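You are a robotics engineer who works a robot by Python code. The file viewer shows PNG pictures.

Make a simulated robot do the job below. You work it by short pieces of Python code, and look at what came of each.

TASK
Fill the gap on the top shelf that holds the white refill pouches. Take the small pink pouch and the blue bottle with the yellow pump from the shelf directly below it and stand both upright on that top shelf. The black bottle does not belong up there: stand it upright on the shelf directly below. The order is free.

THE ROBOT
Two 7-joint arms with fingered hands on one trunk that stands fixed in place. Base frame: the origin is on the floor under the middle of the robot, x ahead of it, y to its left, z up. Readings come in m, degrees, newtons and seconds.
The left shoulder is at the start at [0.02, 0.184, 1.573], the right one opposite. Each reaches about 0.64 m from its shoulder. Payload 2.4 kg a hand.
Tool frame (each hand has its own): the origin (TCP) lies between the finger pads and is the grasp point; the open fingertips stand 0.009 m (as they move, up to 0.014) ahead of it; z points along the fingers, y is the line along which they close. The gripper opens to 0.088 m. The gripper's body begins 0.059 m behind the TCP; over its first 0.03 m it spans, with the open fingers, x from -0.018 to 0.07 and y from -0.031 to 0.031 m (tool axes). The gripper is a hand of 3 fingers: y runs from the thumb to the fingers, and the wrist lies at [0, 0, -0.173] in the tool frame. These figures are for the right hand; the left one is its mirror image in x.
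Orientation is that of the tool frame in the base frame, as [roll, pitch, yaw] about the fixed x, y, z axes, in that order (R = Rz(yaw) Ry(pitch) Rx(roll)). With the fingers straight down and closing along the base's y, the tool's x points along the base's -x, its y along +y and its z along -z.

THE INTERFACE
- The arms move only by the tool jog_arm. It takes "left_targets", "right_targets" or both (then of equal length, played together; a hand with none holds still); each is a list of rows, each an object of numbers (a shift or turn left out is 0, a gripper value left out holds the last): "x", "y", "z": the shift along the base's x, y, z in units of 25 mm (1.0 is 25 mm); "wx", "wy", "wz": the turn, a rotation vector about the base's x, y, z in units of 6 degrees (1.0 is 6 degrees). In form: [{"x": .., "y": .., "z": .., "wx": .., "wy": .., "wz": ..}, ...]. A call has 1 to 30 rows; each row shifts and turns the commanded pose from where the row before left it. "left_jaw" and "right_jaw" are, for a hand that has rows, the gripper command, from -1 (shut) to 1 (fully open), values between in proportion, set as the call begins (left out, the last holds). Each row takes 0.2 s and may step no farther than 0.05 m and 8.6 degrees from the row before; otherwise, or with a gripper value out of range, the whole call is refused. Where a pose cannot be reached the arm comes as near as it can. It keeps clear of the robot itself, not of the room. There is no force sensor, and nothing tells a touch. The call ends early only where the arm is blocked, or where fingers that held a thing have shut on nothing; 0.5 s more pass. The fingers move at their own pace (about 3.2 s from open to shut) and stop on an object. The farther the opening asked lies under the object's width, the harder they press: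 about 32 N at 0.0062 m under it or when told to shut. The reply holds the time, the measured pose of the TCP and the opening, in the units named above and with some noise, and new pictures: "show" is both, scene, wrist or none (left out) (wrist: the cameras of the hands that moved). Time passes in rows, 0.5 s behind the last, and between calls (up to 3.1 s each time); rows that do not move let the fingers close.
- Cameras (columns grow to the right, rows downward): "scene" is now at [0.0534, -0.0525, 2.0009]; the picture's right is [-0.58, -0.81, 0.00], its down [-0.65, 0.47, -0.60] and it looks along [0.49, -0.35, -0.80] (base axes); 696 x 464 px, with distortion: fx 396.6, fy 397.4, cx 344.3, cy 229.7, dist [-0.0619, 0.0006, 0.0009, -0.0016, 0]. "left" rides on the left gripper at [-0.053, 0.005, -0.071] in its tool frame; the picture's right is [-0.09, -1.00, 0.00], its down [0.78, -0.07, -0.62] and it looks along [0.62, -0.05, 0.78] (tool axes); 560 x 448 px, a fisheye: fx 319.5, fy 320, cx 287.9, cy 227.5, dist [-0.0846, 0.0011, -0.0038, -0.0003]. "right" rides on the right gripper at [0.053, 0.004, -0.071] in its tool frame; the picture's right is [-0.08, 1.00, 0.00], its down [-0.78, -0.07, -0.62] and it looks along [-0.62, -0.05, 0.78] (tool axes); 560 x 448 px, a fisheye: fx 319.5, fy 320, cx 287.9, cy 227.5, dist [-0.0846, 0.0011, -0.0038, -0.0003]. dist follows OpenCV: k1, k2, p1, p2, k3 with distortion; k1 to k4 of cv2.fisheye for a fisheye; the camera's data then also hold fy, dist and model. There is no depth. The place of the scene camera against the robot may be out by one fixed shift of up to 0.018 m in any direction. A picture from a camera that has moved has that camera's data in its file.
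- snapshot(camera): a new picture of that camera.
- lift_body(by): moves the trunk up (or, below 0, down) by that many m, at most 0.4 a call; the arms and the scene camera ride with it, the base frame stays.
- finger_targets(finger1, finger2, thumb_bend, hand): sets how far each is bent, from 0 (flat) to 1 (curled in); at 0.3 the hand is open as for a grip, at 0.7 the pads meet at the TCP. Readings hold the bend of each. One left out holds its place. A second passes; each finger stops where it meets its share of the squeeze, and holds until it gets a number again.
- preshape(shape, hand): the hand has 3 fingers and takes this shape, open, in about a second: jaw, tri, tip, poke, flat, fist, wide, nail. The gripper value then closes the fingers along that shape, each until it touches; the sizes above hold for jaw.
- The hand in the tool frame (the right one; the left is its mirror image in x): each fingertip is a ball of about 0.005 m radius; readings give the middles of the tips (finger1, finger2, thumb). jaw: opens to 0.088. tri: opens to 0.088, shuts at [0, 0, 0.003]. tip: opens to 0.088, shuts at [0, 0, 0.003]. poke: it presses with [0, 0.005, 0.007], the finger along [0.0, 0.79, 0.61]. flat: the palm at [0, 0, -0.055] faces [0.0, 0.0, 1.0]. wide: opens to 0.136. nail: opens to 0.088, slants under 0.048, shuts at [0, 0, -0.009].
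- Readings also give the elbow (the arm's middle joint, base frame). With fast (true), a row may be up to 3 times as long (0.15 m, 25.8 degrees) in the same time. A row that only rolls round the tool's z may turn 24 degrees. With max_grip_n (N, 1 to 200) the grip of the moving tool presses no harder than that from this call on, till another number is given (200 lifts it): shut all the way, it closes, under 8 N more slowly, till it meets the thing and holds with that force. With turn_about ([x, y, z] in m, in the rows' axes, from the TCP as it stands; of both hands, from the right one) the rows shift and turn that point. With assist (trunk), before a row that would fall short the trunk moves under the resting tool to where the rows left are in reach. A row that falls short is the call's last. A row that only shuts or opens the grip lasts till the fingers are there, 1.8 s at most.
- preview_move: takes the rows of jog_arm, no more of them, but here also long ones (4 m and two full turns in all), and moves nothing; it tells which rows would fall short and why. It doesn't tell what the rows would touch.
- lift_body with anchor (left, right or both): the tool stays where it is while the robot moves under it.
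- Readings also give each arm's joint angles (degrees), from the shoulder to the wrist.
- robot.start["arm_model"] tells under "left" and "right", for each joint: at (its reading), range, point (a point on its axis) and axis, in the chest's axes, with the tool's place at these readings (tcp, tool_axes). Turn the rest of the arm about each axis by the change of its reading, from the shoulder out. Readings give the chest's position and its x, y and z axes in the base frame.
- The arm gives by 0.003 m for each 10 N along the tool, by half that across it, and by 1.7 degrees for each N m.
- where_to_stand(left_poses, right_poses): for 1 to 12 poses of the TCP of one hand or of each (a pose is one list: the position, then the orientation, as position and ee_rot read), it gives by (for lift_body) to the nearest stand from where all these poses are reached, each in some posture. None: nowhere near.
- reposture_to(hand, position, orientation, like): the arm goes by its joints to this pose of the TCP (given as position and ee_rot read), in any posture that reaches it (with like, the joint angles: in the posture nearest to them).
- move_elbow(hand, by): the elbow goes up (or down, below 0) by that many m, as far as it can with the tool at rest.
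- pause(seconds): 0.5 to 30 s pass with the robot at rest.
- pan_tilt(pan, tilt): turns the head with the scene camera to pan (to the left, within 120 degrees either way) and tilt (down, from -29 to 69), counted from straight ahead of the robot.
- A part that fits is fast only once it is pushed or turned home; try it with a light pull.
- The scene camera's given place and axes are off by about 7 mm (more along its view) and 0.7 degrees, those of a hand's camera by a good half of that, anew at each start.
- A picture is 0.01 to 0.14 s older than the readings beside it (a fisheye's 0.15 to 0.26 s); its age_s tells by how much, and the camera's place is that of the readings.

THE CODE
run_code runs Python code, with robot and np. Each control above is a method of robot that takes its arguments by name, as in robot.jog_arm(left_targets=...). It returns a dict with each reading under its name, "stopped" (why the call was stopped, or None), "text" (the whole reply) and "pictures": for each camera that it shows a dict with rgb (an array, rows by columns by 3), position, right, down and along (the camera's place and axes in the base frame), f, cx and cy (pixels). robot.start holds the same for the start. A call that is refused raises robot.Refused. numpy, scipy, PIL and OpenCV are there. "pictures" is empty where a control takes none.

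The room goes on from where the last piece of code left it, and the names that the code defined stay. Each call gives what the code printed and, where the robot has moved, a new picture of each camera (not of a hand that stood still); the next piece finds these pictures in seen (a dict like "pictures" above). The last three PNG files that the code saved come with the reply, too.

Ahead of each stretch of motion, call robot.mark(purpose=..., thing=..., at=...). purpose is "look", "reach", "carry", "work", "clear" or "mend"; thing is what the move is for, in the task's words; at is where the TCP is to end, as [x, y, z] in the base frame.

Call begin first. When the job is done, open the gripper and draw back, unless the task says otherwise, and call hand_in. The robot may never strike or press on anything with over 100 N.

Request:
begin()

```text
The code runs in /workdir/runs/start0.
clock: 0.0
left_position: [0.2245, -0.0251, 1.6677]
left_ee_rot: [180.0, 0.1, 179.9]
left_width: 0.0875
left_shape: jaw
left_bend: [0.3, 0.3, 0.3]
left_fingertips: [[-0.0076, 0.0486, 0.0032], [0.0076, 0.0493, 0.0031], [0.0004, -0.0504, 0.0028]]
left_joint angles: [142.6, 4.3, 90.2, 75.3, 141.0, 105.2, -11.7]
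left_elbow: [0.1647, 0.1794, 1.764]
right_position: [0.2192, -0.3093, 1.7428]
right_ee_rot: [-179.9, 0.0, 180.0]
right_width: 0.0879
right_shape: jaw
right_bend: [0.3, 0.3, 0.3]
right_fingertips: [[0.008, 0.0495, 0.0049], [-0.008, 0.0488, 0.0043], [-0.0001, -0.05, 0.0033]]
right_joint angles: [169.6, -7.2, -51.8, 65.5, 13.7, -113.0, -135.6]
right_elbow: [0.0756, -0.174, 1.8056]
trunk travel left (down, up): [-0.786, 0.044]
chest position: [0.0, 0.0004, 1.5729]
chest axes: [[1.0, 0.0002, -0.0002], [-0.0002, 1.0, 0.0001], [0.0002, -0.0001, 1.0]]
head pan, tilt: [-35.7, 53.0]
at 0 s; pictures: scene, right, left
```

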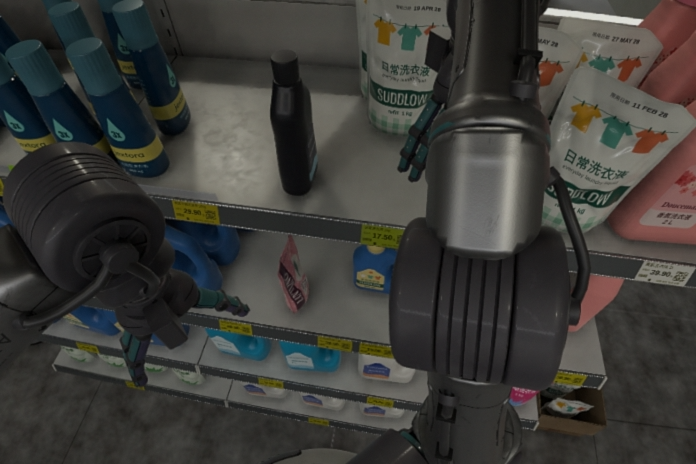

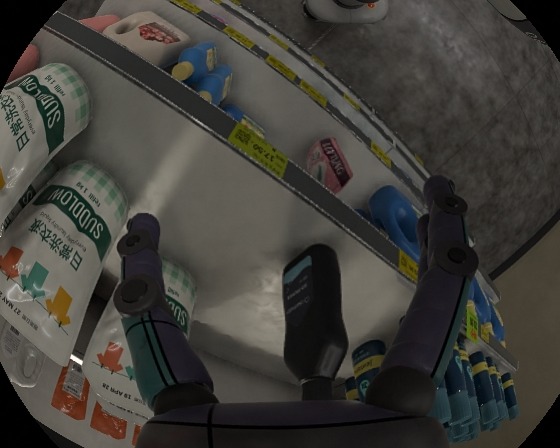

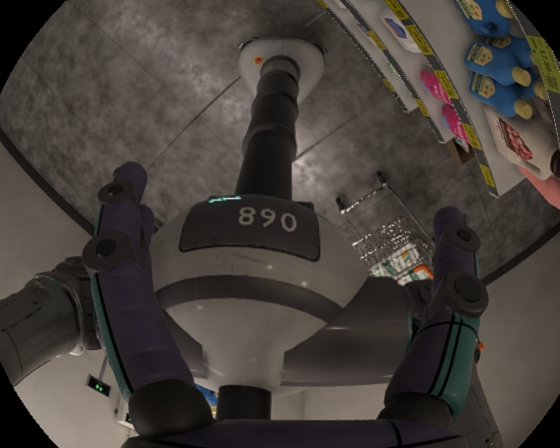

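```python
import cv2, json
from PIL import Image
s=robot.start
print(s.keys())
print(s['arm_model'])
for k,p in s['pictures'].items():
    print(k,{a:b for a,b in p.items() if a!='rgb'})
def save(p,name,sc=2,box=None):
    im=p['rgb'] if isinstance(p,dict) else p
    if box: im=im[box[1]:box[3],box[0]:box[2]]
    im=cv2.resize(im,None,fx=sc,fy=sc,interpolation=cv2.INTER_CUBIC)
    im=(255*(im/255.)**0.7).astype(np.uint8)
    Image.fromarray(im).save(name)
save(s['pictures']['scene'],'a.png')
save(s['pictures']['right'],'b.png',2.5)
save(s['pictures']['left'],'c.png',2.5)
```

```text
dict_keys(['stopped', 'text', 'clock', 'left_position', 'left_ee_rot', 'left_width', 'left_shape', 'left_bend', 'left_fingertips', 'left_joint angles', 'left_elbow', 'right_position', 'right_ee_rot', 'right_width', 'right_shape', 'right_bend', 'right_fingertips', 'right_joint angles', 'right_elbow', 'trunk travel left (down, up)', 'chest position', 'chest axes', 'head pan, tilt', 'pictures', 'arm_model'])
{'left': {'at': [142.62, 4.34, 90.24, 75.28, 141.03, 105.19, -11.66], 'range': [[-66.0, 170.0], [-23.0, 147.0], [-147.0, 147.0], [2.0, 144.0], [-164.0, 164.0], [-115.0, 115.0], [-172.0, 172.0]], 'point': [[0.0197, 0.1233, 0.0002], [0.0197, 0.1844, 0.0002], [0.0632, 0.1899, 0.0571], [0.1656, 0.1764, 0.1914], [0.1945, 0.1182, 0.2296], [0.2237, -0.0237, 0.2689], [0.2238, -0.0237, 0.2139]], 'axis': [[0.0, -1.0, 0.0001], [-0.7947, 0.0, 0.607], [-0.6052, -0.0758, -0.7924], [0.7949, -0.0041, -0.6067], [-0.1951, 0.9451, -0.2621], [0.9793, 0.2023, 0.0003], [-0.0003, 0.0, 1.0]], 'slides': [False, False, False, False, False, False, False], 'tcp': [0.2238, -0.0237, 0.0959], 'tool_axes': [[-1.0, -0.0002, -0.0003], [-0.0002, 1.0, 0.0], [0.0003, 0.0, -1.0]]}, 'right': {'at': [169.6, -7.19, -51.83, 65.48,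 13.71, -113.04, -135.63], 'range': [[-66.0, 170.0], [-23.0, 147.0], [-147.0, 147.0], [2.0, 144.0], [-164.0, 164.0], [-115.0, 115.0], [-172.0, 172.0]], 'point': [[0.0197, -0.1231, 0.0002], [0.0197, -0.1842, 0.0002], [0.0326, -0.1752, 0.0703], [0.0789, -0.1747, 0.2333], [0.1218, -0.2097, 0.2844], [0.2185, -0.3085, 0.3432], [0.2185, -0.3085, 0.2882]], 'axis': [[0.0, -1.0, 0.0001], [0.9836, 0.0, -0.1804], [0.179, 0.1252, 0.9759], [0.7593, 0.6132, -0.2179], [0.6435, -0.6577, 0.3917], [-0.7147, -0.6994, -0.0002], [0.0003, 0.0, -1.0]], 'slides': [False, False, False, False, False, False, False], 'tcp': [0.2185, -0.3085, 0.1701], 'tool_axes': [[-1.0, -0.0002, -0.0003], [-0.0002, 1.0, 0.0], [0.0003, 0.0, -1.0]]}}
scene {'position': array([ 0.0534, -0.0525,  2.0009]), 'right': array([-5.831e-01, -8.124e-01,  1.000e-04]), 'down': array([-0.6487,  0.4656, -0.602 ]), 'along': array([ 0.489 , -0.3511, -0.7985]), 'f': 396.6, 'cx': 344.3, 'cy': 229.7, 'fy': 397.4, 'dist': array([-0.0619,  0.0006,  0.0009, -0.0016,  0.    ]), 'model': 'radial', 'age_s': 0.028}
right {'position': array([ 0.1659, -0.3031,  1.8134]), 'right': array([8.500e-02, 9.963e-01, 8.000e-04]), 'down': array([ 0.7813, -0.0672,  0.6205]), 'along': array([ 0.6183, -0.0521, -0.7842]), 'f': 319.5, 'cx': 287.9, 'cy': 227.5, 'fy': 320.0, 'dist': array([-0.0846,  0.0011, -0.0038, -0.0003]), 'model': 'fisheye', 'age_s': 0.161}
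left {'position': array([ 0.2773, -0.019 ,  1.7394]), 'right': array([ 8.480e-02, -9.964e-01,  3.000e-04]), 'down': array([-0.7805, -0.0663,  0.6216]), 'along': array([-0.6194, -0.0529, -0.7833]), 'f': 319.5, 'cx': 287.9, 'cy': 227.5, 'fy': 320.0, 'dist': array([-0.0846,  0.0011, -0.0038, -0.0003]), 'model': 'fisheye', 'age_s': 0.177}
at 0 s; pictures: a.png, b.png, c.png
```

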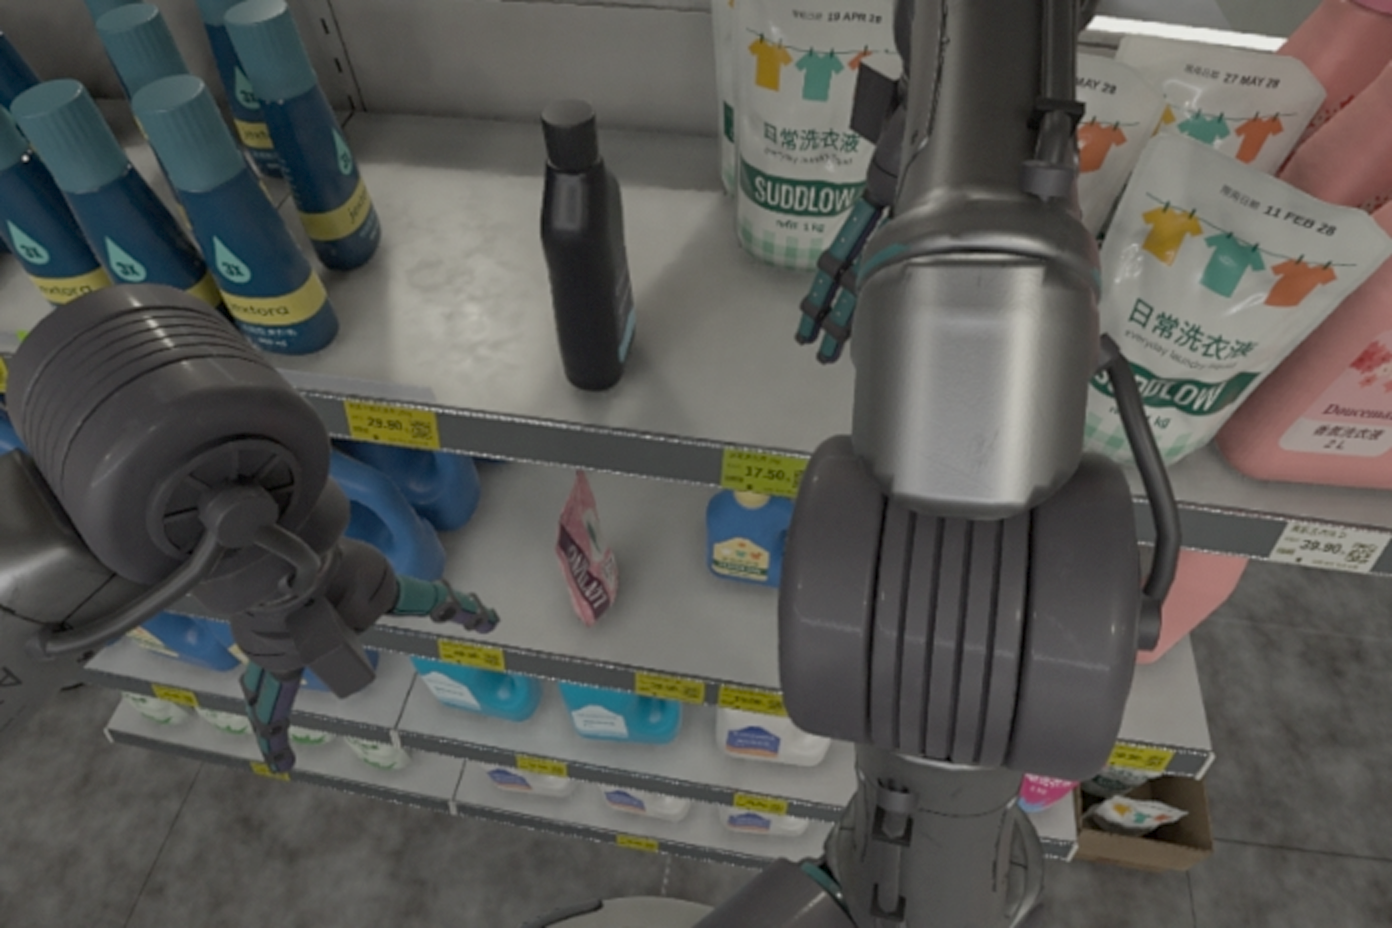

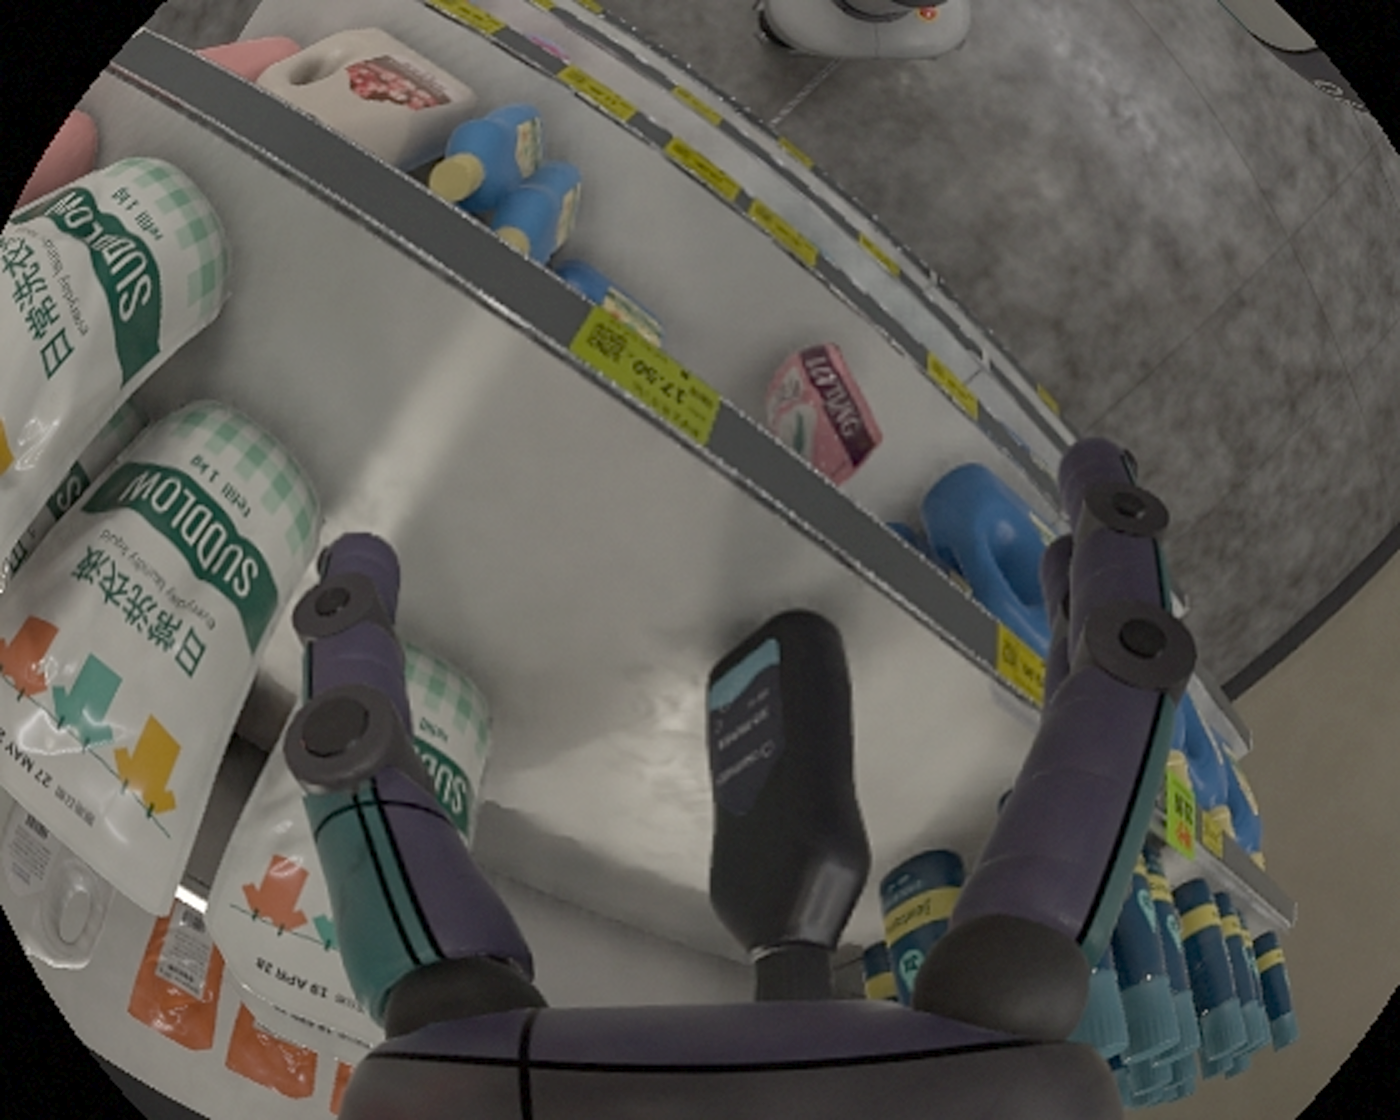

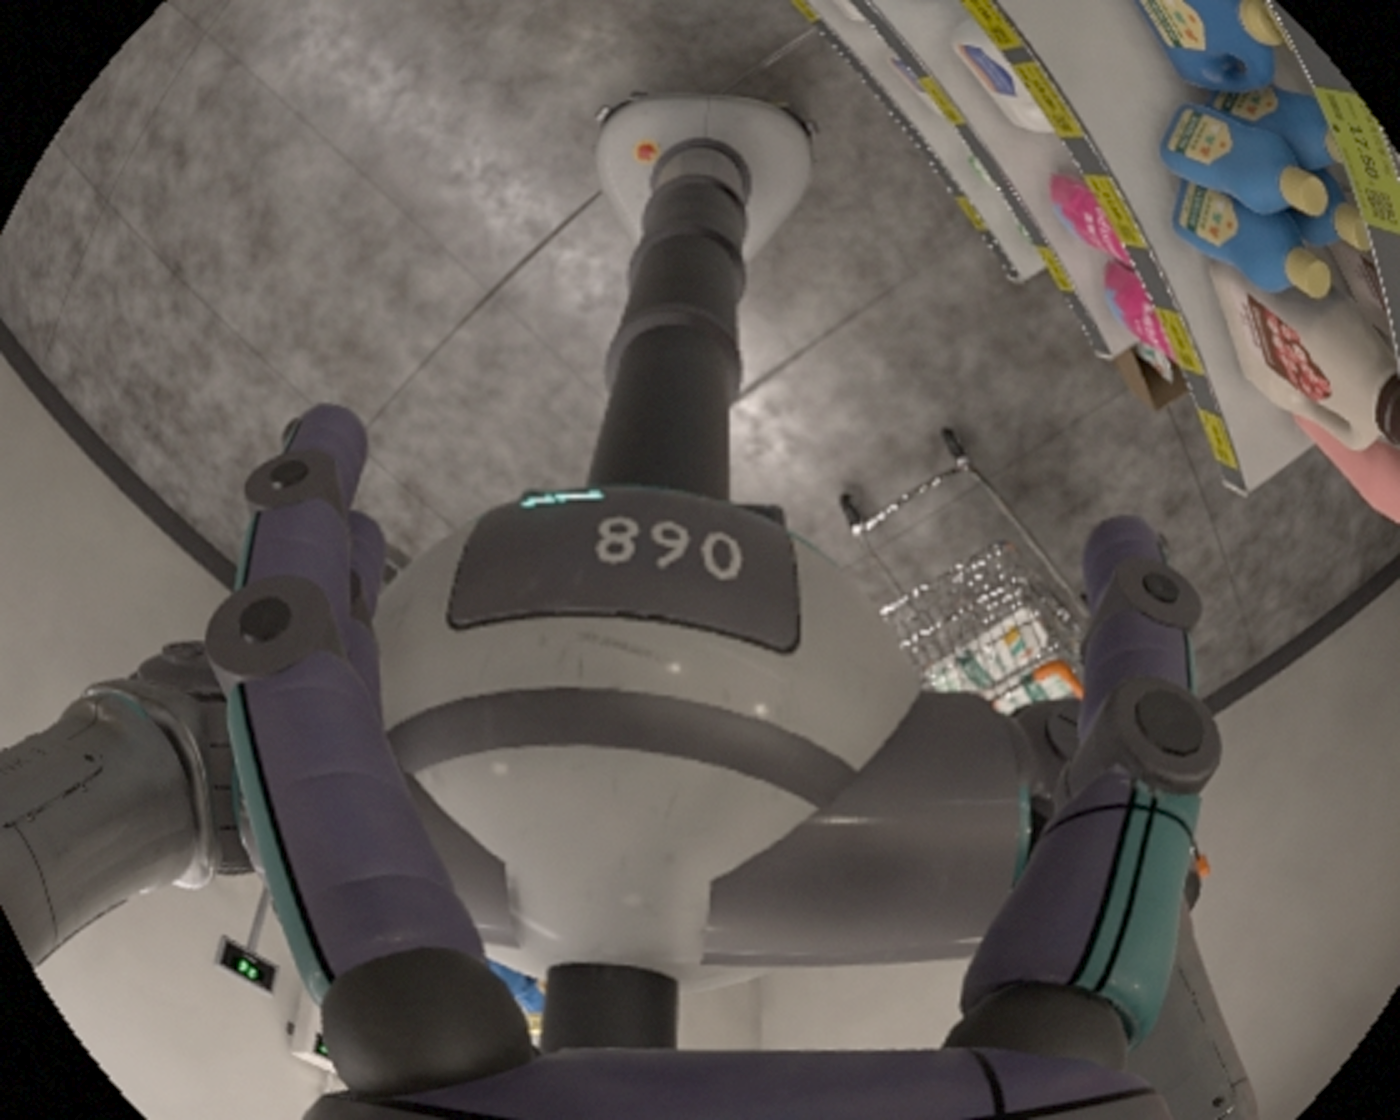

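```python
from scipy.spatial.transform import Rotation as Rot
np.set_printoptions(precision=4,suppress=True,linewidth=150)
def ray(p,uv):
    K=np.array([[p['f'],0,p['cx']],[0,p['fy'],p['cy']],[0,0,1.]])
    pt=np.array([[uv]],dtype=np.float64)
    if p['model']=='fisheye':
        xd=(uv[0]-p['cx'])/p['f']; yd=(uv[1]-p['cy'])/p['fy']; td=np.hypot(xd,yd); k=p['dist']; t=td
        for _ in range(30):
            f=t*(1+k[0]*t**2+k[1]*t**4+k[2]*t**6+k[3]*t**8)-td
            t-=f/(1+3*k[0]*t**2+5*k[1]*t**4+7*k[2]*t**6+9*k[3]*t**8)
        v=np.array([np.sin(t)*xd/max(td,1e-9),np.sin(t)*yd/max(td,1e-9),np.cos(t)])
    else:
        x,y=cv2.undistortPoints(pt,K,np.array(p['dist'],float))[0,0]; v=np.array([x,y,1])
    d=v[0]*np.array(p['right'])+v[1]*np.array(p['down'])+v[2]*np.array(p['along'])
    return np.array(p['position'],float),d/np.linalg.norm(d)
def proj(p,X):
    X=np.atleast_2d(X)-np.array(p['position'])
    c=np.stack([X@p['right'],X@p['down'],X@p['along']],1)
    k=p['dist']
    if p['model']=='fisheye':
        r=np.hypot(c[:,0],c[:,1]); t=np.arctan2(r,c[:,2]); td=t*(1+k[0]*t**2+k[1]*t**4+k[2]*t**6+k[3]*t**8)
        return np.stack([p['cx']+p['f']*td*c[:,0]/r,p['cy']+p['fy']*td*c[:,1]/r],1)
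    K=np.array([[p['f'],0,p['cx']],[0,p['fy'],p['cy']],[0,0,1.]])
    return cv2.projectPoints(c,np.zeros(3),np.zeros(3),K,np.array(k,float))[0][:,0]
def tri(*obs):
    A=np.zeros((3,3));b=np.zeros(3);rs=[]
    for p,uv in obs:
        o,d=ray(p,uv);M=np.eye(3)-np.outer(d,d);A+=M;b+=M@o;rs.append((o,M))
    X=np.linalg.solve(A,b)
    return X,[round(float(np.linalg.norm(M@(X-o))),4) for o,M in rs]
def onz(p,uv,z):
    o,d=ray(p,uv);return o+d*(z-o[2])/d[2]
S0,R0,L0=[s['pictures'][k] for k in('scene','right','left')]
def crop(p,name,box,sc=5,step=10,g=0.7):
    im=p['rgb'][box[1]:box[3],box[0]:box[2]]
    im=cv2.resize(im,None,fx=sc,fy=sc,interpolation=cv2.INTER_CUBIC)
    im=np.ascontiguousarray((255*(im/255.)**g).astype(np.uint8))
    for x in range((box[0]//step+1)*step,box[2],step):
        X=int((x-box[0]+.5)*sc);cv2.line(im,(X,0),(X,8),(255,255,0),1)
        if (x//step)%2==0: cv2.putText(im,str(x),(X-12,20),0,0.4,(255,255,0),1)
        for y in range((box[1]//step+1)*step,box[3],step):
            Y=int((y-box[1]+.5)*sc); 
            if (x//step)%2==0 and (y//step)%2==0: cv2.circle(im,(X,Y),1,(255,0,0),-1)
    for y in range((box[1]//step+1)*step,box[3],step):
        Y=int((y-box[1]+.5)*sc);cv2.line(im,(0,Y),(8,Y),(255,255,0),1)
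        if (y//step)%2==0: cv2.putText(im,str(y),(10,Y+4),0,0.4,(255,255,0),1)
    Image.fromarray(im).save(name)
crop(S0,'a.png',(160,40,420,360),4)
crop(R0,'b.png',(170,30,440,410),4)
crop(L0,'c.png',(400,0,560,210),6)
```

```text
at 0 s; pictures: a.png, b.png, c.png
```

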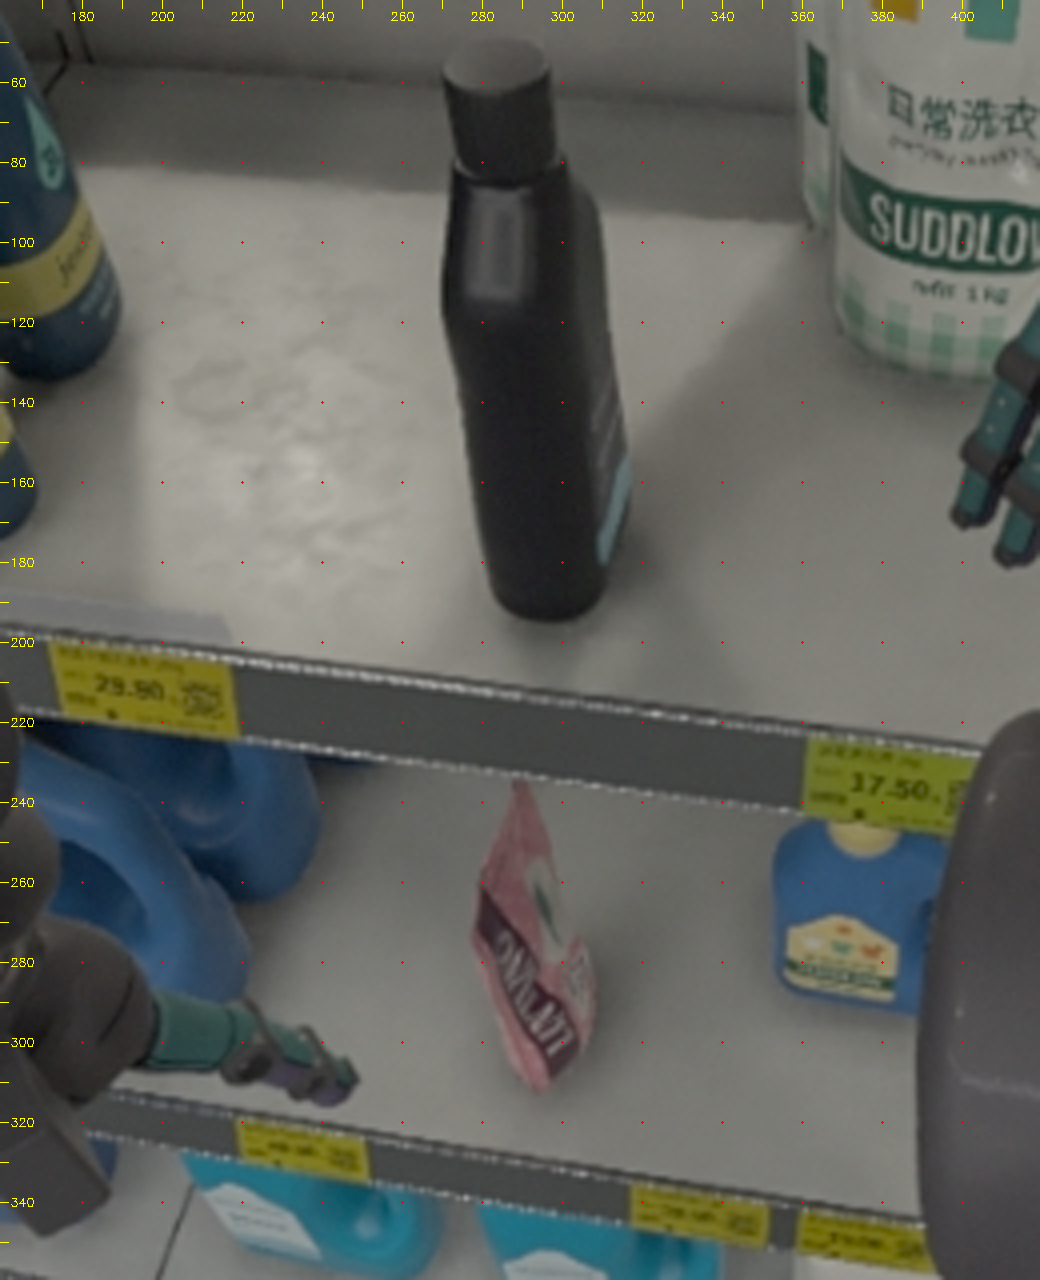

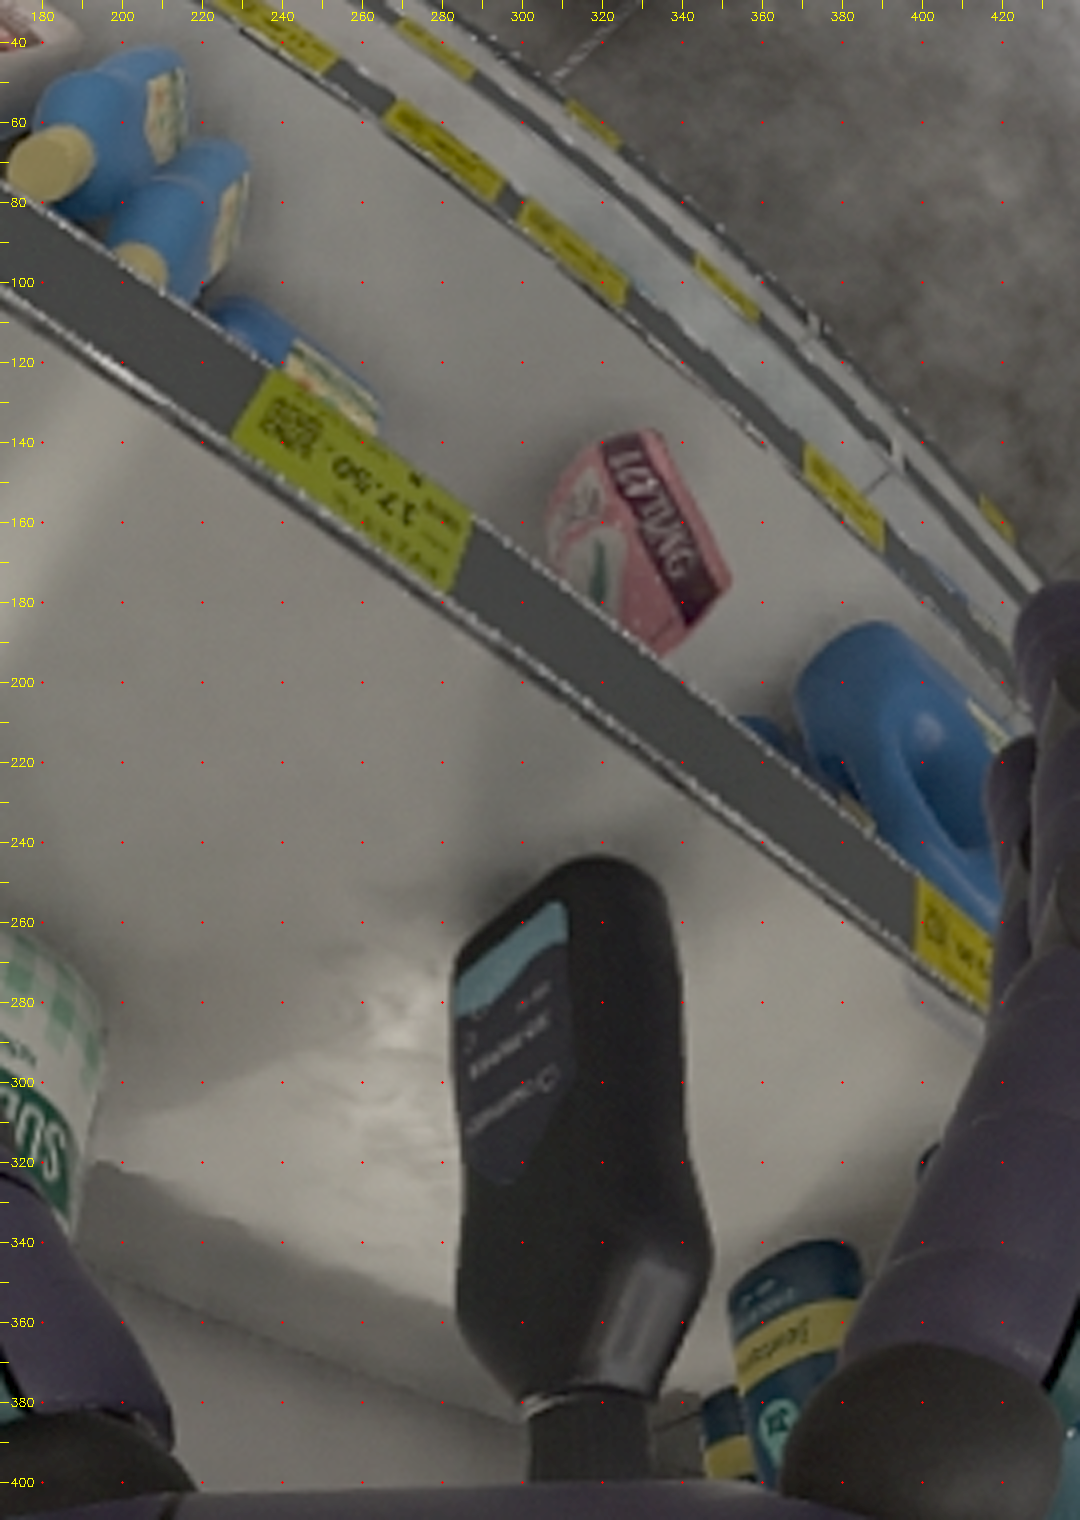

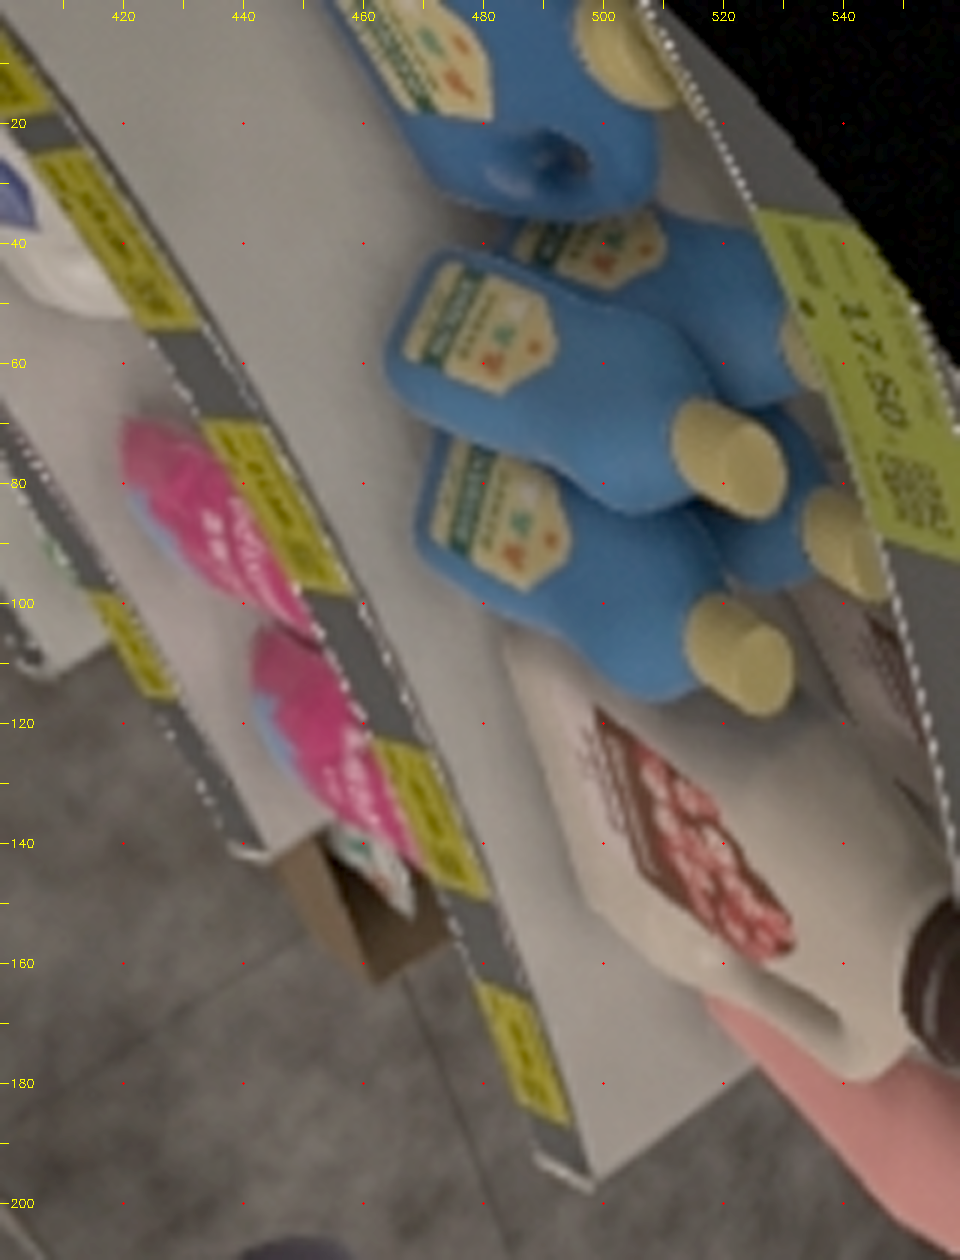

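```python
P={}
P['tag17 TL']=tri((S0,(361.5,224)),(R0,(281,178)))
P['tag17 BL']=tri((S0,(360.5,243.5)),(R0,(287,158.5)),(L0,(525,34.5)))
P['tag17 BR']=tri((R0,(237,121.5)),(L0,(546.5,89)))
P['tag29 TR']=tri((S0,(215.5,206)),(R0,(398,267.5)))
P['tag29 BR']=tri((S0,(219.5,224)),(R0,(399.5,248)))
P['low tag1 TR']=tri((S0,(249.5,324)),(R0,(370.5,147)))
P['low tag1 TL']=tri((S0,(219,319.5)),(R0,(390,167.5)))
P['low tag2 TL']=tri((S0,(317.5,334)),(R0,(325.5,106)))
P['low tag2 TR']=tri((S0,(351.5,339)),(R0,(299,85)))
P['low tag3 TL']=tri((S0,(359.5,340.5)),(R0,(293,80)),(L0,(413,24.5)))
P['low tag3 TR']=tri((R0,(265.5,60)),(L0,(432.5,54)))
P['pouch top near']=tri((S0,(277.5,272)),(R0,(352.5,174)))
P['pouch bot near']=tri((S0,(294,312.5)),(R0,(333,137)))
P['black label bl']=tri((S0,(310.5,180.5)),(R0,(310,255)))
P['black neck front']=tri((S0,(285,84)),(R0,(322,377)))
P['blue label BL']=tri((S0,(356,286.5)),(R0,(263,130)))
P['blue label BR']=tri((S0,(383,290)),(R0,(244,114)),(L0,(469,18.5)))
for k,v in P.items():print(k,v)
```

```text
tag17 TL (array([ 0.381 , -0.3295,  1.4422]), [0.006, 0.006])
tag17 BL (array([ 0.3636, -0.3181,  1.414 ]), [0.0067, 0.0045, 0.0025])
tag17 BR (array([ 0.2978, -0.3817,  1.4146]), [0.0009, 0.0009])
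tag29 TR (array([ 0.5851, -0.1365,  1.4295]), [0.005, 0.005])
tag29 BR (array([ 0.5662, -0.1284,  1.399 ]), [0.0057, 0.0057])
low tag1 TR (array([ 0.5398, -0.1004,  1.0154]), [0.0088, 0.0088])
low tag1 TL (array([ 0.6034, -0.0386,  1.015 ]), [0.0045, 0.0045])
low tag2 TL (array([ 0.4025, -0.2266,  1.0475]), [0.0069, 0.0069])
low tag2 TR (array([ 0.3414, -0.288 ,  1.051 ]), [0.0066, 0.0066])
low tag3 TL (array([ 0.3287, -0.3014,  1.038 ]), [0.0081, 0.0057, 0.0044])
low tag3 TR (array([ 0.2651, -0.3656,  1.0239]), [0.0005, 0.0005])
pouch top near (array([ 0.4941, -0.1957,  1.2492]), [0.0093, 0.0093])
pouch bot near (array([ 0.4929, -0.21  ,  1.0374]), [0.0057, 0.0057])
black label bl (array([ 0.4992, -0.2985,  1.4703]), [0.0062, 0.0062])
black neck front (array([ 0.547 , -0.2937,  1.6479]), [0.0049, 0.0049])
blue label BL (array([ 0.4609, -0.3906,  1.0335]), [0.0065, 0.0065])
blue label BR (array([ 0.3968, -0.4281,  1.0725]), [0.0041, 0.005, 0.0008])
at 0 s; pictures: none, as the robot has not moved
```

```python
AM=s['arm_model']
def fk(q,hand='right',chest=(0,0,1.573),full=False):
    m=AM[hand];T=np.eye(4);pts=[]
    for i in range(7):
        a=np.array(m['axis'][i]);a=a/np.linalg.norm(a);p=np.array(m['point'][i])
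        pts.append((T@np.r_[p,1])[:3]+chest)
        R=Rot.from_rotvec(a*np.radians(q[i]-m['at'][i])).as_matrix()
        M=np.eye(4);M[:3,:3]=R;M[:3,3]=p-R@p;T=T@M
    pos=(T@np.r_[m['tcp'],1])[:3]+chest;R=T[:3,:3]@np.array(m['tool_axes']).T
    return (pos,R,np.array(pts)) if full else (pos,R)
def tips(r,h):
    R=Rot.from_euler('xyz',r[h+'_ee_rot'],degrees=True).as_matrix()
    return np.array(r[h+'_position'])+np.array(r[h+'_fingertips'])@R.T
for h in('left','right'):
    print(h,tips(s,h),proj(S0,tips(s,h)))
print(proj(R0,tips(s,'right')),proj(L0,tips(s,'left')))
crop(S0,'a.png',(110,270,270,400),7)
crop(S0,'b.png',(380,120,460,200),10)
import inspect
print([m for m in dir(robot) if not m.startswith('_')])
```

```text
left [[ 0.2322  0.0235  1.6645]
 [ 0.217   0.0242  1.6646]
 [ 0.224  -0.0755  1.6649]] [[148.5029 373.7163]
 [153.9706 389.2839]
 [255.5896 318.6151]]
right [[ 0.2112 -0.2598  1.7378]
 [ 0.2272 -0.2605  1.7384]
 [ 0.2193 -0.3593  1.7396]] [[428.0264 185.2044]
 [416.911  174.1953]
 [494.1617 137.9549]]
[[444.0904 179.4317]
 [434.2047 222.8907]
 [130.894  226.5771]] [[132.6745 179.8362]
 [139.0062 220.3888]
 [444.7846 224.5359]]
['Refused', 'start']
at 0 s; pictures: a.png, b.png
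```

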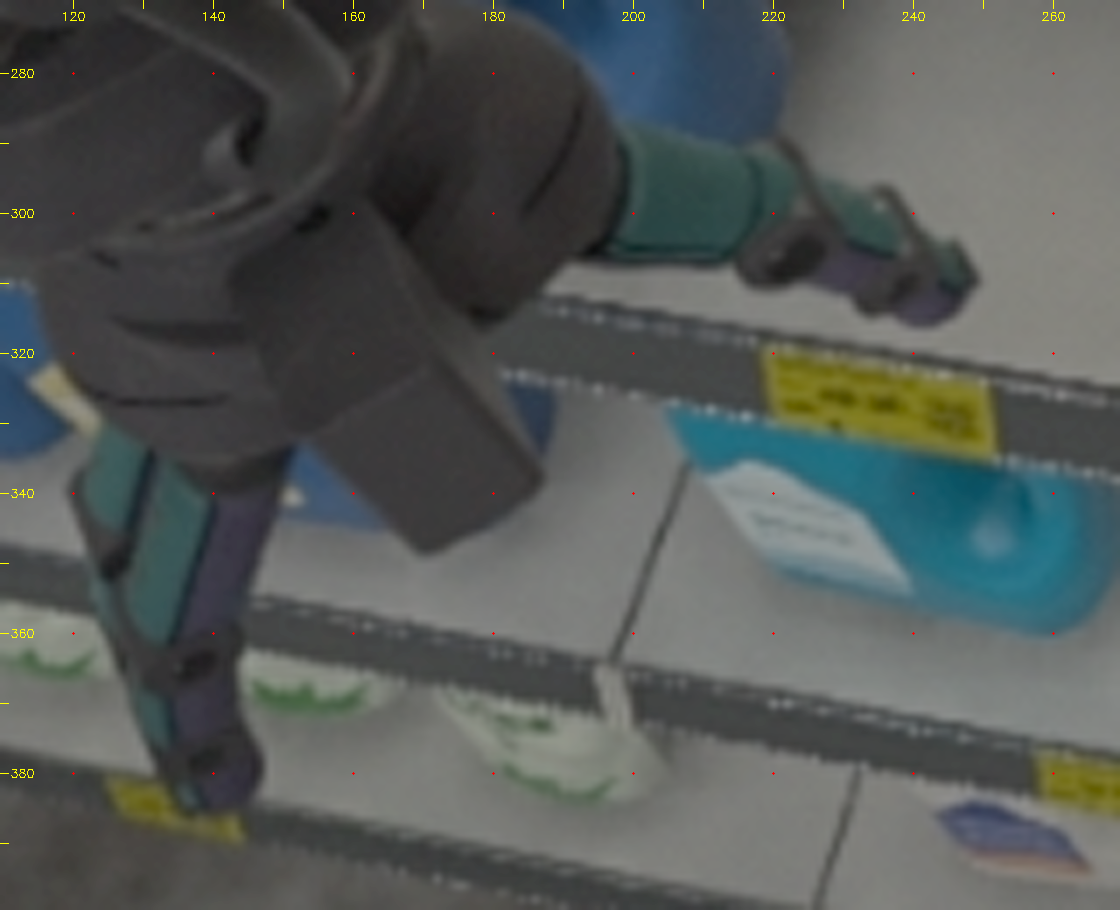

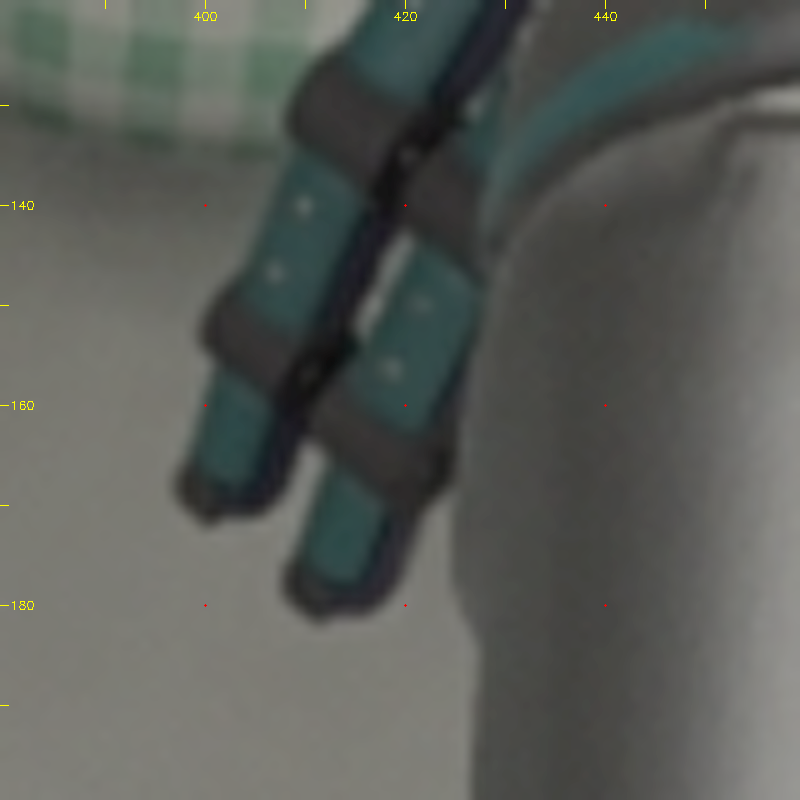

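```python
from scipy.optimize import least_squares
S0['cam']='scene';R0['cam']='right';L0['cam']='left'
OBS={
'tag17 TL':[(S0,(361.5,224)),(R0,(281,178))],
'tag17 BL':[(S0,(360.5,243.5)),(R0,(287,158.5)),(L0,(525,34.5))],
'tag17 BR':[(R0,(237,121.5)),(L0,(546.5,89))],
'tag29 TR':[(S0,(215.5,206)),(R0,(398,267.5))],
'tag29 BR':[(S0,(219.5,224)),(R0,(399.5,248))],
'lt1 TR':[(S0,(249.5,324)),(R0,(370.5,147))],
'lt1 TL':[(S0,(219,319.5)),(R0,(390,167.5))],
'lt2 TL':[(S0,(317.5,334)),(R0,(325.5,106))],
'lt2 TR':[(S0,(351.5,339)),(R0,(299,85))],
'lt3 TL':[(S0,(359.5,340.5)),(R0,(293,80)),(L0,(413,24.5))],
'lt3 TR':[(R0,(265.5,60)),(L0,(432.5,54))],
'pouch top near':[(S0,(277.5,272)),(R0,(352.5,174))],
'pouch bot near':[(S0,(294,312.5)),(R0,(333,137))],
'black label bl':[(S0,(310.5,180.5)),(R0,(310,255))],
'blue label BR':[(S0,(383,290)),(R0,(244,114)),(L0,(469,18.5))]}
KN=[(S0,tips(s,'right')[0],(414.5,176)),(S0,tips(s,'right')[1],(403.5,166)),(S0,tips(s,'left')[2],(242.5,311)),(S0,tips(s,'left')[1],(141.5,380))]
CAL=np.zeros(21)
def cor(p,c=None):
    c=CAL if c is None else c
    i={'scene':0,'right':6,'left':12}[p['cam']]
    A=np.array([p['right'],p['down'],p['along']]).T
    q=dict(p);q['position']=np.array(p['position'])+A@c[i:i+3]+(c[18:21] if i==0 else 0)
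    A=A@Rot.from_rotvec(c[i+3:i+6]).as_matrix()
    q['right'],q['down'],q['along']=A.T
    return q
sig=np.r_[.004,.004,.006,[np.radians(.45)]*3,.0025,.0025,.003,[np.radians(.25)]*3,.0025,.0025,.003,[np.radians(.25)]*3,[.008]*3]
def bundle(verbose=True):
    global CAL,PT
    names=list(OBS)
    X0=np.concatenate([tri(*[(cor(p),uv) for p,uv in OBS[k]])[0] for k in names])
    def res(v):
        c=v[:21];r=[c/sig];cache={}
        def C(p):
            if id(p) not in cache: cache[id(p)]=cor(p,c)
            return cache[id(p)]
        for j,k in enumerate(names):
            for p,uv in OBS[k]: r.append((proj(C(p),v[21+3*j:24+3*j])[0]-uv)/1.0)
        for p,X,uv in KN: r.append((proj(C(p),X)[0]-uv)/1.5)
        return np.concatenate(r)
    o=least_squares(res,np.r_[CAL,X0],x_scale=0.01,loss='soft_l1',f_scale=2)
    CAL=o.x[:21];PT={k:o.x[21+3*j:24+3*j] for j,k in enumerate(names)}
    print('cost',o.cost,'cal/sig',(CAL/sig).round(1))
bundle()
yaw=np.radians(-46.3)
def setyaw(y):
    global N,L,F
    N=np.array([np.cos(y),np.sin(y),0]);L=np.array([-np.sin(y),np.cos(y),0]);F=np.array([N,L,[0,0,1]])
setyaw(yaw)
sh=lambda X:np.asarray(X)@F.T
bs=lambda X:np.asarray(X,float)@F
for k,v in PT.items():print(k,v,sh(v),tri(*[(cor(p),uv) for p,uv in OBS[k]])[1])
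# edge directions
for p,uvs,z in[(S0,[(170,198.5),(280,212.5),(400,227),(690,265)],1.44),(R0,[(50,30),(180,110),(300,192),(390,263)],1.44),(S0,[(190,313.5),(300,330),(388,345),(604,376)],1.03)]:
    print(sh([onz(cor(p),uv,z) for uv in uvs]))
```

```text
cost 8.84022598506015 cal/sig [ 0.6  0.3 -0.  -0.5 -0.6  0.3 -0.1 -0.1 -0.3 -0.2 -0.3  0.2  0.1 -0.   0.5 -0.3 -0.   0.2 -1.2 -0.8 -0.3]
tag17 TL [ 0.371  -0.3302  1.4466] [0.4951 0.0401 1.4466] [0.0005, 0.0005]
tag17 BL [ 0.3603 -0.3213  1.4094] [0.4812 0.0385 1.4094] [0.0017, 0.0012, 0.0006]
tag17 BR [ 0.2969 -0.3824  1.4137] [ 0.4816 -0.0496  1.4137] [0.0002, 0.0002]
tag29 TR [ 0.5712 -0.1406  1.4355] [0.4962 0.3158 1.4355] [0.0005, 0.0005]
tag29 BR [ 0.5538 -0.1322  1.4042] [0.4782 0.309  1.4042] [0.0001, 0.0001]
lt1 TR [ 0.5371 -0.1012  1.0075] [0.4442 0.3184 1.0075] [0.0024, 0.0024]
lt1 TL [ 0.599  -0.0395  1.0103] [0.4424 0.4057 1.0103] [0.0018, 0.0018]
lt2 TL [ 0.3993 -0.2282  1.0367] [0.4409 0.131  1.0367] [0.0005, 0.0005]
lt2 TR [ 0.3385 -0.2907  1.0361] [0.444  0.0439 1.0361] [0.0004, 0.0004]
lt3 TL [ 0.3262 -0.3048  1.0249] [0.4458 0.0252 1.0249] [0.0025, 0.0005, 0.0021]
lt3 TR [ 0.2641 -0.3663  1.0238] [ 0.4473 -0.0621  1.0238] [0.0013, 0.0013]
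pouch top near [ 0.4871 -0.1978  1.2487] [0.4796 0.2155 1.2487] [0.0029, 0.0029]
pouch bot near [ 0.4892 -0.2115  1.0299] [0.4909 0.2076 1.0299] [0.0008, 0.0008]
black label bl [ 0.4822 -0.2988  1.4799] [0.5492 0.1422 1.4799] [0.0005, 0.0005]
blue label BR [ 0.3939 -0.4323  1.0622] [ 0.5847 -0.0139  1.0622] [0.0033, 0.0011, 0.0034]
[[ 0.4943  0.4061  1.44  ]
 [ 0.4988  0.1902  1.44  ]
 [ 0.5054 -0.0277  1.44  ]
 [ 0.5164 -0.535   1.44  ]]
[[ 0.5086 -0.4052  1.44  ]
 [ 0.5038 -0.1215  1.44  ]
 [ 0.4978  0.0769  1.44  ]
 [ 0.4978  0.2898  1.44  ]]
[[ 0.435   0.4789  1.03  ]
 [ 0.4459  0.1791  1.03  ]
 [ 0.4476 -0.0484  1.03  ]
 [ 0.459  -0.5848  1.03  ]]
at 0 s; pictures: none, as the robot has not moved
```

```python
setyaw(np.radians(-45.3))
def ori(az=0,pitch=0,roll=0):
    # az: turn from the shelf normal to the left; pitch: fingers down; x of tool up
    a,p=np.radians([az,pitch])
    z=bs([np.cos(a)*np.cos(p),np.sin(a)*np.cos(p),-np.sin(p)]);y=bs([np.sin(a),-np.cos(a),0]);x=np.cross(y,z)
    return np.array([x,y,z]).T@Rot.from_euler('z',roll,degrees=True).as_matrix()
eul=lambda R:Rot.from_matrix(R).as_euler('xyz',degrees=True)
RNG=np.array(AM['right']['range'])
def ik(pos,R,q0,cz,w=1e-4,hand='right'):
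    q0=np.array(q0,float)
    def r(q):
        p,Q=fk(q,hand,(0,0,cz))
        return np.r_[(p-pos)*10,Rot.from_matrix(Q@R.T).as_rotvec(),(q-q0)*w]
    o=least_squares(r,np.clip(q0,RNG[:,0]+1,RNG[:,1]-1),bounds=(RNG[:,0],RNG[:,1]))
    return o.x,np.linalg.norm(o.fun[:6])
rng=np.random.default_rng(0)
for name,P_,az,pt,cz in[('pre',(0.36,0.12,1.50),10,10,1.573),('pouch',(0.53,0.2,1.13),10,10,1.23),('black',(0.59,0.15,1.54),10,10,1.6),('blue',(0.62,0.0,1.13),0,10,1.23)]:
    print(name)
    for q0 in[(30,20,0,100,0,0,0),(30,20,0,100,0,0,-90),(30,20,0,100,90,0,-90),(30,20,0,100,-90,0,0),(60,60,0,100,0,0,-90),s['right_joint angles']]:
        q,e=ik(bs(P_),ori(az,pt),q0,cz)
        print('  ',q.round(0),round(e,3),sh(fk(q,'right',(0,0,cz),True)[2][3]))
cS=cor(S0);cR=cor(R0)
print('black base',sh([onz(cS,uv,1.44) for uv in[(296,195),(282,186),(311,187),(317,166)]]),sh([onz(cR,uv,1.44) for uv in[(322,243.5),(335,252),(308,247),(283,270)]]))
print('pouch',sh([onz(cS,uv,1.03) for uv in[(294,312.5),(308,292)]]))
for z in(1.17,1.2,1.25):print(z,sh([onz(cS,uv,z) for uv in[(277.5,272),(289,234)]]),sh(onz(cR,(352.5,174),z)))
```

```text
pre
   [124.  14.  45. 138.  52. 115.  64.] 0.0 [0.3177 0.0029 1.6914]
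   [ 149.  -23.   25.  138. -111.  -73.  -93.] 0.0 [0.1631 0.0501 1.7468]
   [  70.   48.   88.  144.  164. -115. -172.] 0.355 [ 0.3775 -0.1089  1.5121]
   [ 149.  -23.   25.  138. -111.  -73.  -93.] 0.0 [0.1631 0.0501 1.7468]
   [  70.   48.   88.  144.  164. -115. -172.] 0.355 [ 0.3775 -0.1089  1.5121]
   [ 148.  -20.   26.  138. -112.  -77.  -94.] 0.0 [0.1772 0.0471 1.7477]
pouch
   [104.  27.  51.  89.  23.  83.  31.] 0.0 [ 0.3641 -0.0239  1.2682]
   [ 120.  -23.  -15.   89. -119.  -43. -103.] 0.0 [0.2277 0.0922 1.319 ]
   [  68.   34.  100.   87.  164.  -87. -172.] 0.162 [ 0.3648 -0.0533  1.155 ]
   [ 120.  -23.  -15.   89. -119.  -43. -103.] 0.0 [0.2277 0.0922 1.3191]
   [86. 34. 79. 89.  7. 88. 13.] 0.0 [ 0.3743 -0.0459  1.2105]
   [ 120.  -21.  -12.   89. -120.  -45. -105.] 0.0 [0.2344 0.0879 1.3223]
black
   [113.  39.  46.  89.  23.  71.  25.] 0.0 [ 0.374  -0.0762  1.6623]
   [ 124.  -14.  -23.   89. -136.  -35.  -94.] 0.0 [0.259  0.0652 1.7108]
   [  71.   47.  102.   88.  164.  -75. -172.] 0.232 [ 0.3786 -0.1011  1.5451]
   [ 118.  -23.  -37.   89. -139.  -27.  -77.] 0.0 [0.2362 0.089  1.688 ]
   [96. 46. 74. 89. 12. 75. 10.] 0.0 [ 0.3842 -0.0946  1.6127]
   [ 127.   -1.   -9.   89. -137.  -44. -109.] 0.0 [0.2887 0.0321 1.7245]
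blue
   [ 106.  -14.  -52.  101. -159.  -39.  -45.] 0.0 [0.2801 0.0766 1.2821]
   [ 121.    2.  -31.  101. -154.  -48.  -77.] 0.0 [0.3122 0.0232 1.3334]
   [  78.  -23.  -88.  101.   -0.   35. -172.] 0.036 [0.254  0.0935 1.1823]
   [ 100.  -18.  -60.  101. -163.  -36.  -34.] 0.0 [0.2708 0.0874 1.2596]
   [ 126.   12.  -22.  101. -154.  -53.  -90.] 0.0 [ 0.3284 -0.0119  1.3462]
   [ 128.   18.  -16.  101. -155.  -56.  -99.] 0.0 [ 0.3385 -0.0367  1.3492]
black base [[0.5481 0.1629 1.44  ]
 [0.5662 0.195  1.44  ]
 [0.5727 0.1395 1.44  ]
 [0.6304 0.1401 1.44  ]] [[0.5472 0.1571 1.44  ]
 [0.5467 0.1861 1.44  ]
 [0.5668 0.1453 1.44  ]
 [0.6322 0.1485 1.44  ]]
pouch [[0.4939 0.1983 1.03  ]
 [0.5593 0.1752 1.03  ]]
1.17 [[0.5293 0.2328 1.17  ]
 [0.6444 0.2337 1.17  ]] [0.502  0.2464 1.17  ]
1.2 [[0.5127 0.2238 1.2   ]
 [0.6237 0.2247 1.2   ]] [0.494  0.2304 1.2   ]
1.25 [[0.4851 0.209  1.25  ]
 [0.5891 0.2098 1.25  ]] [0.4808 0.2038 1.25  ]
at 0 s; pictures: none, as the robot has not moved
```

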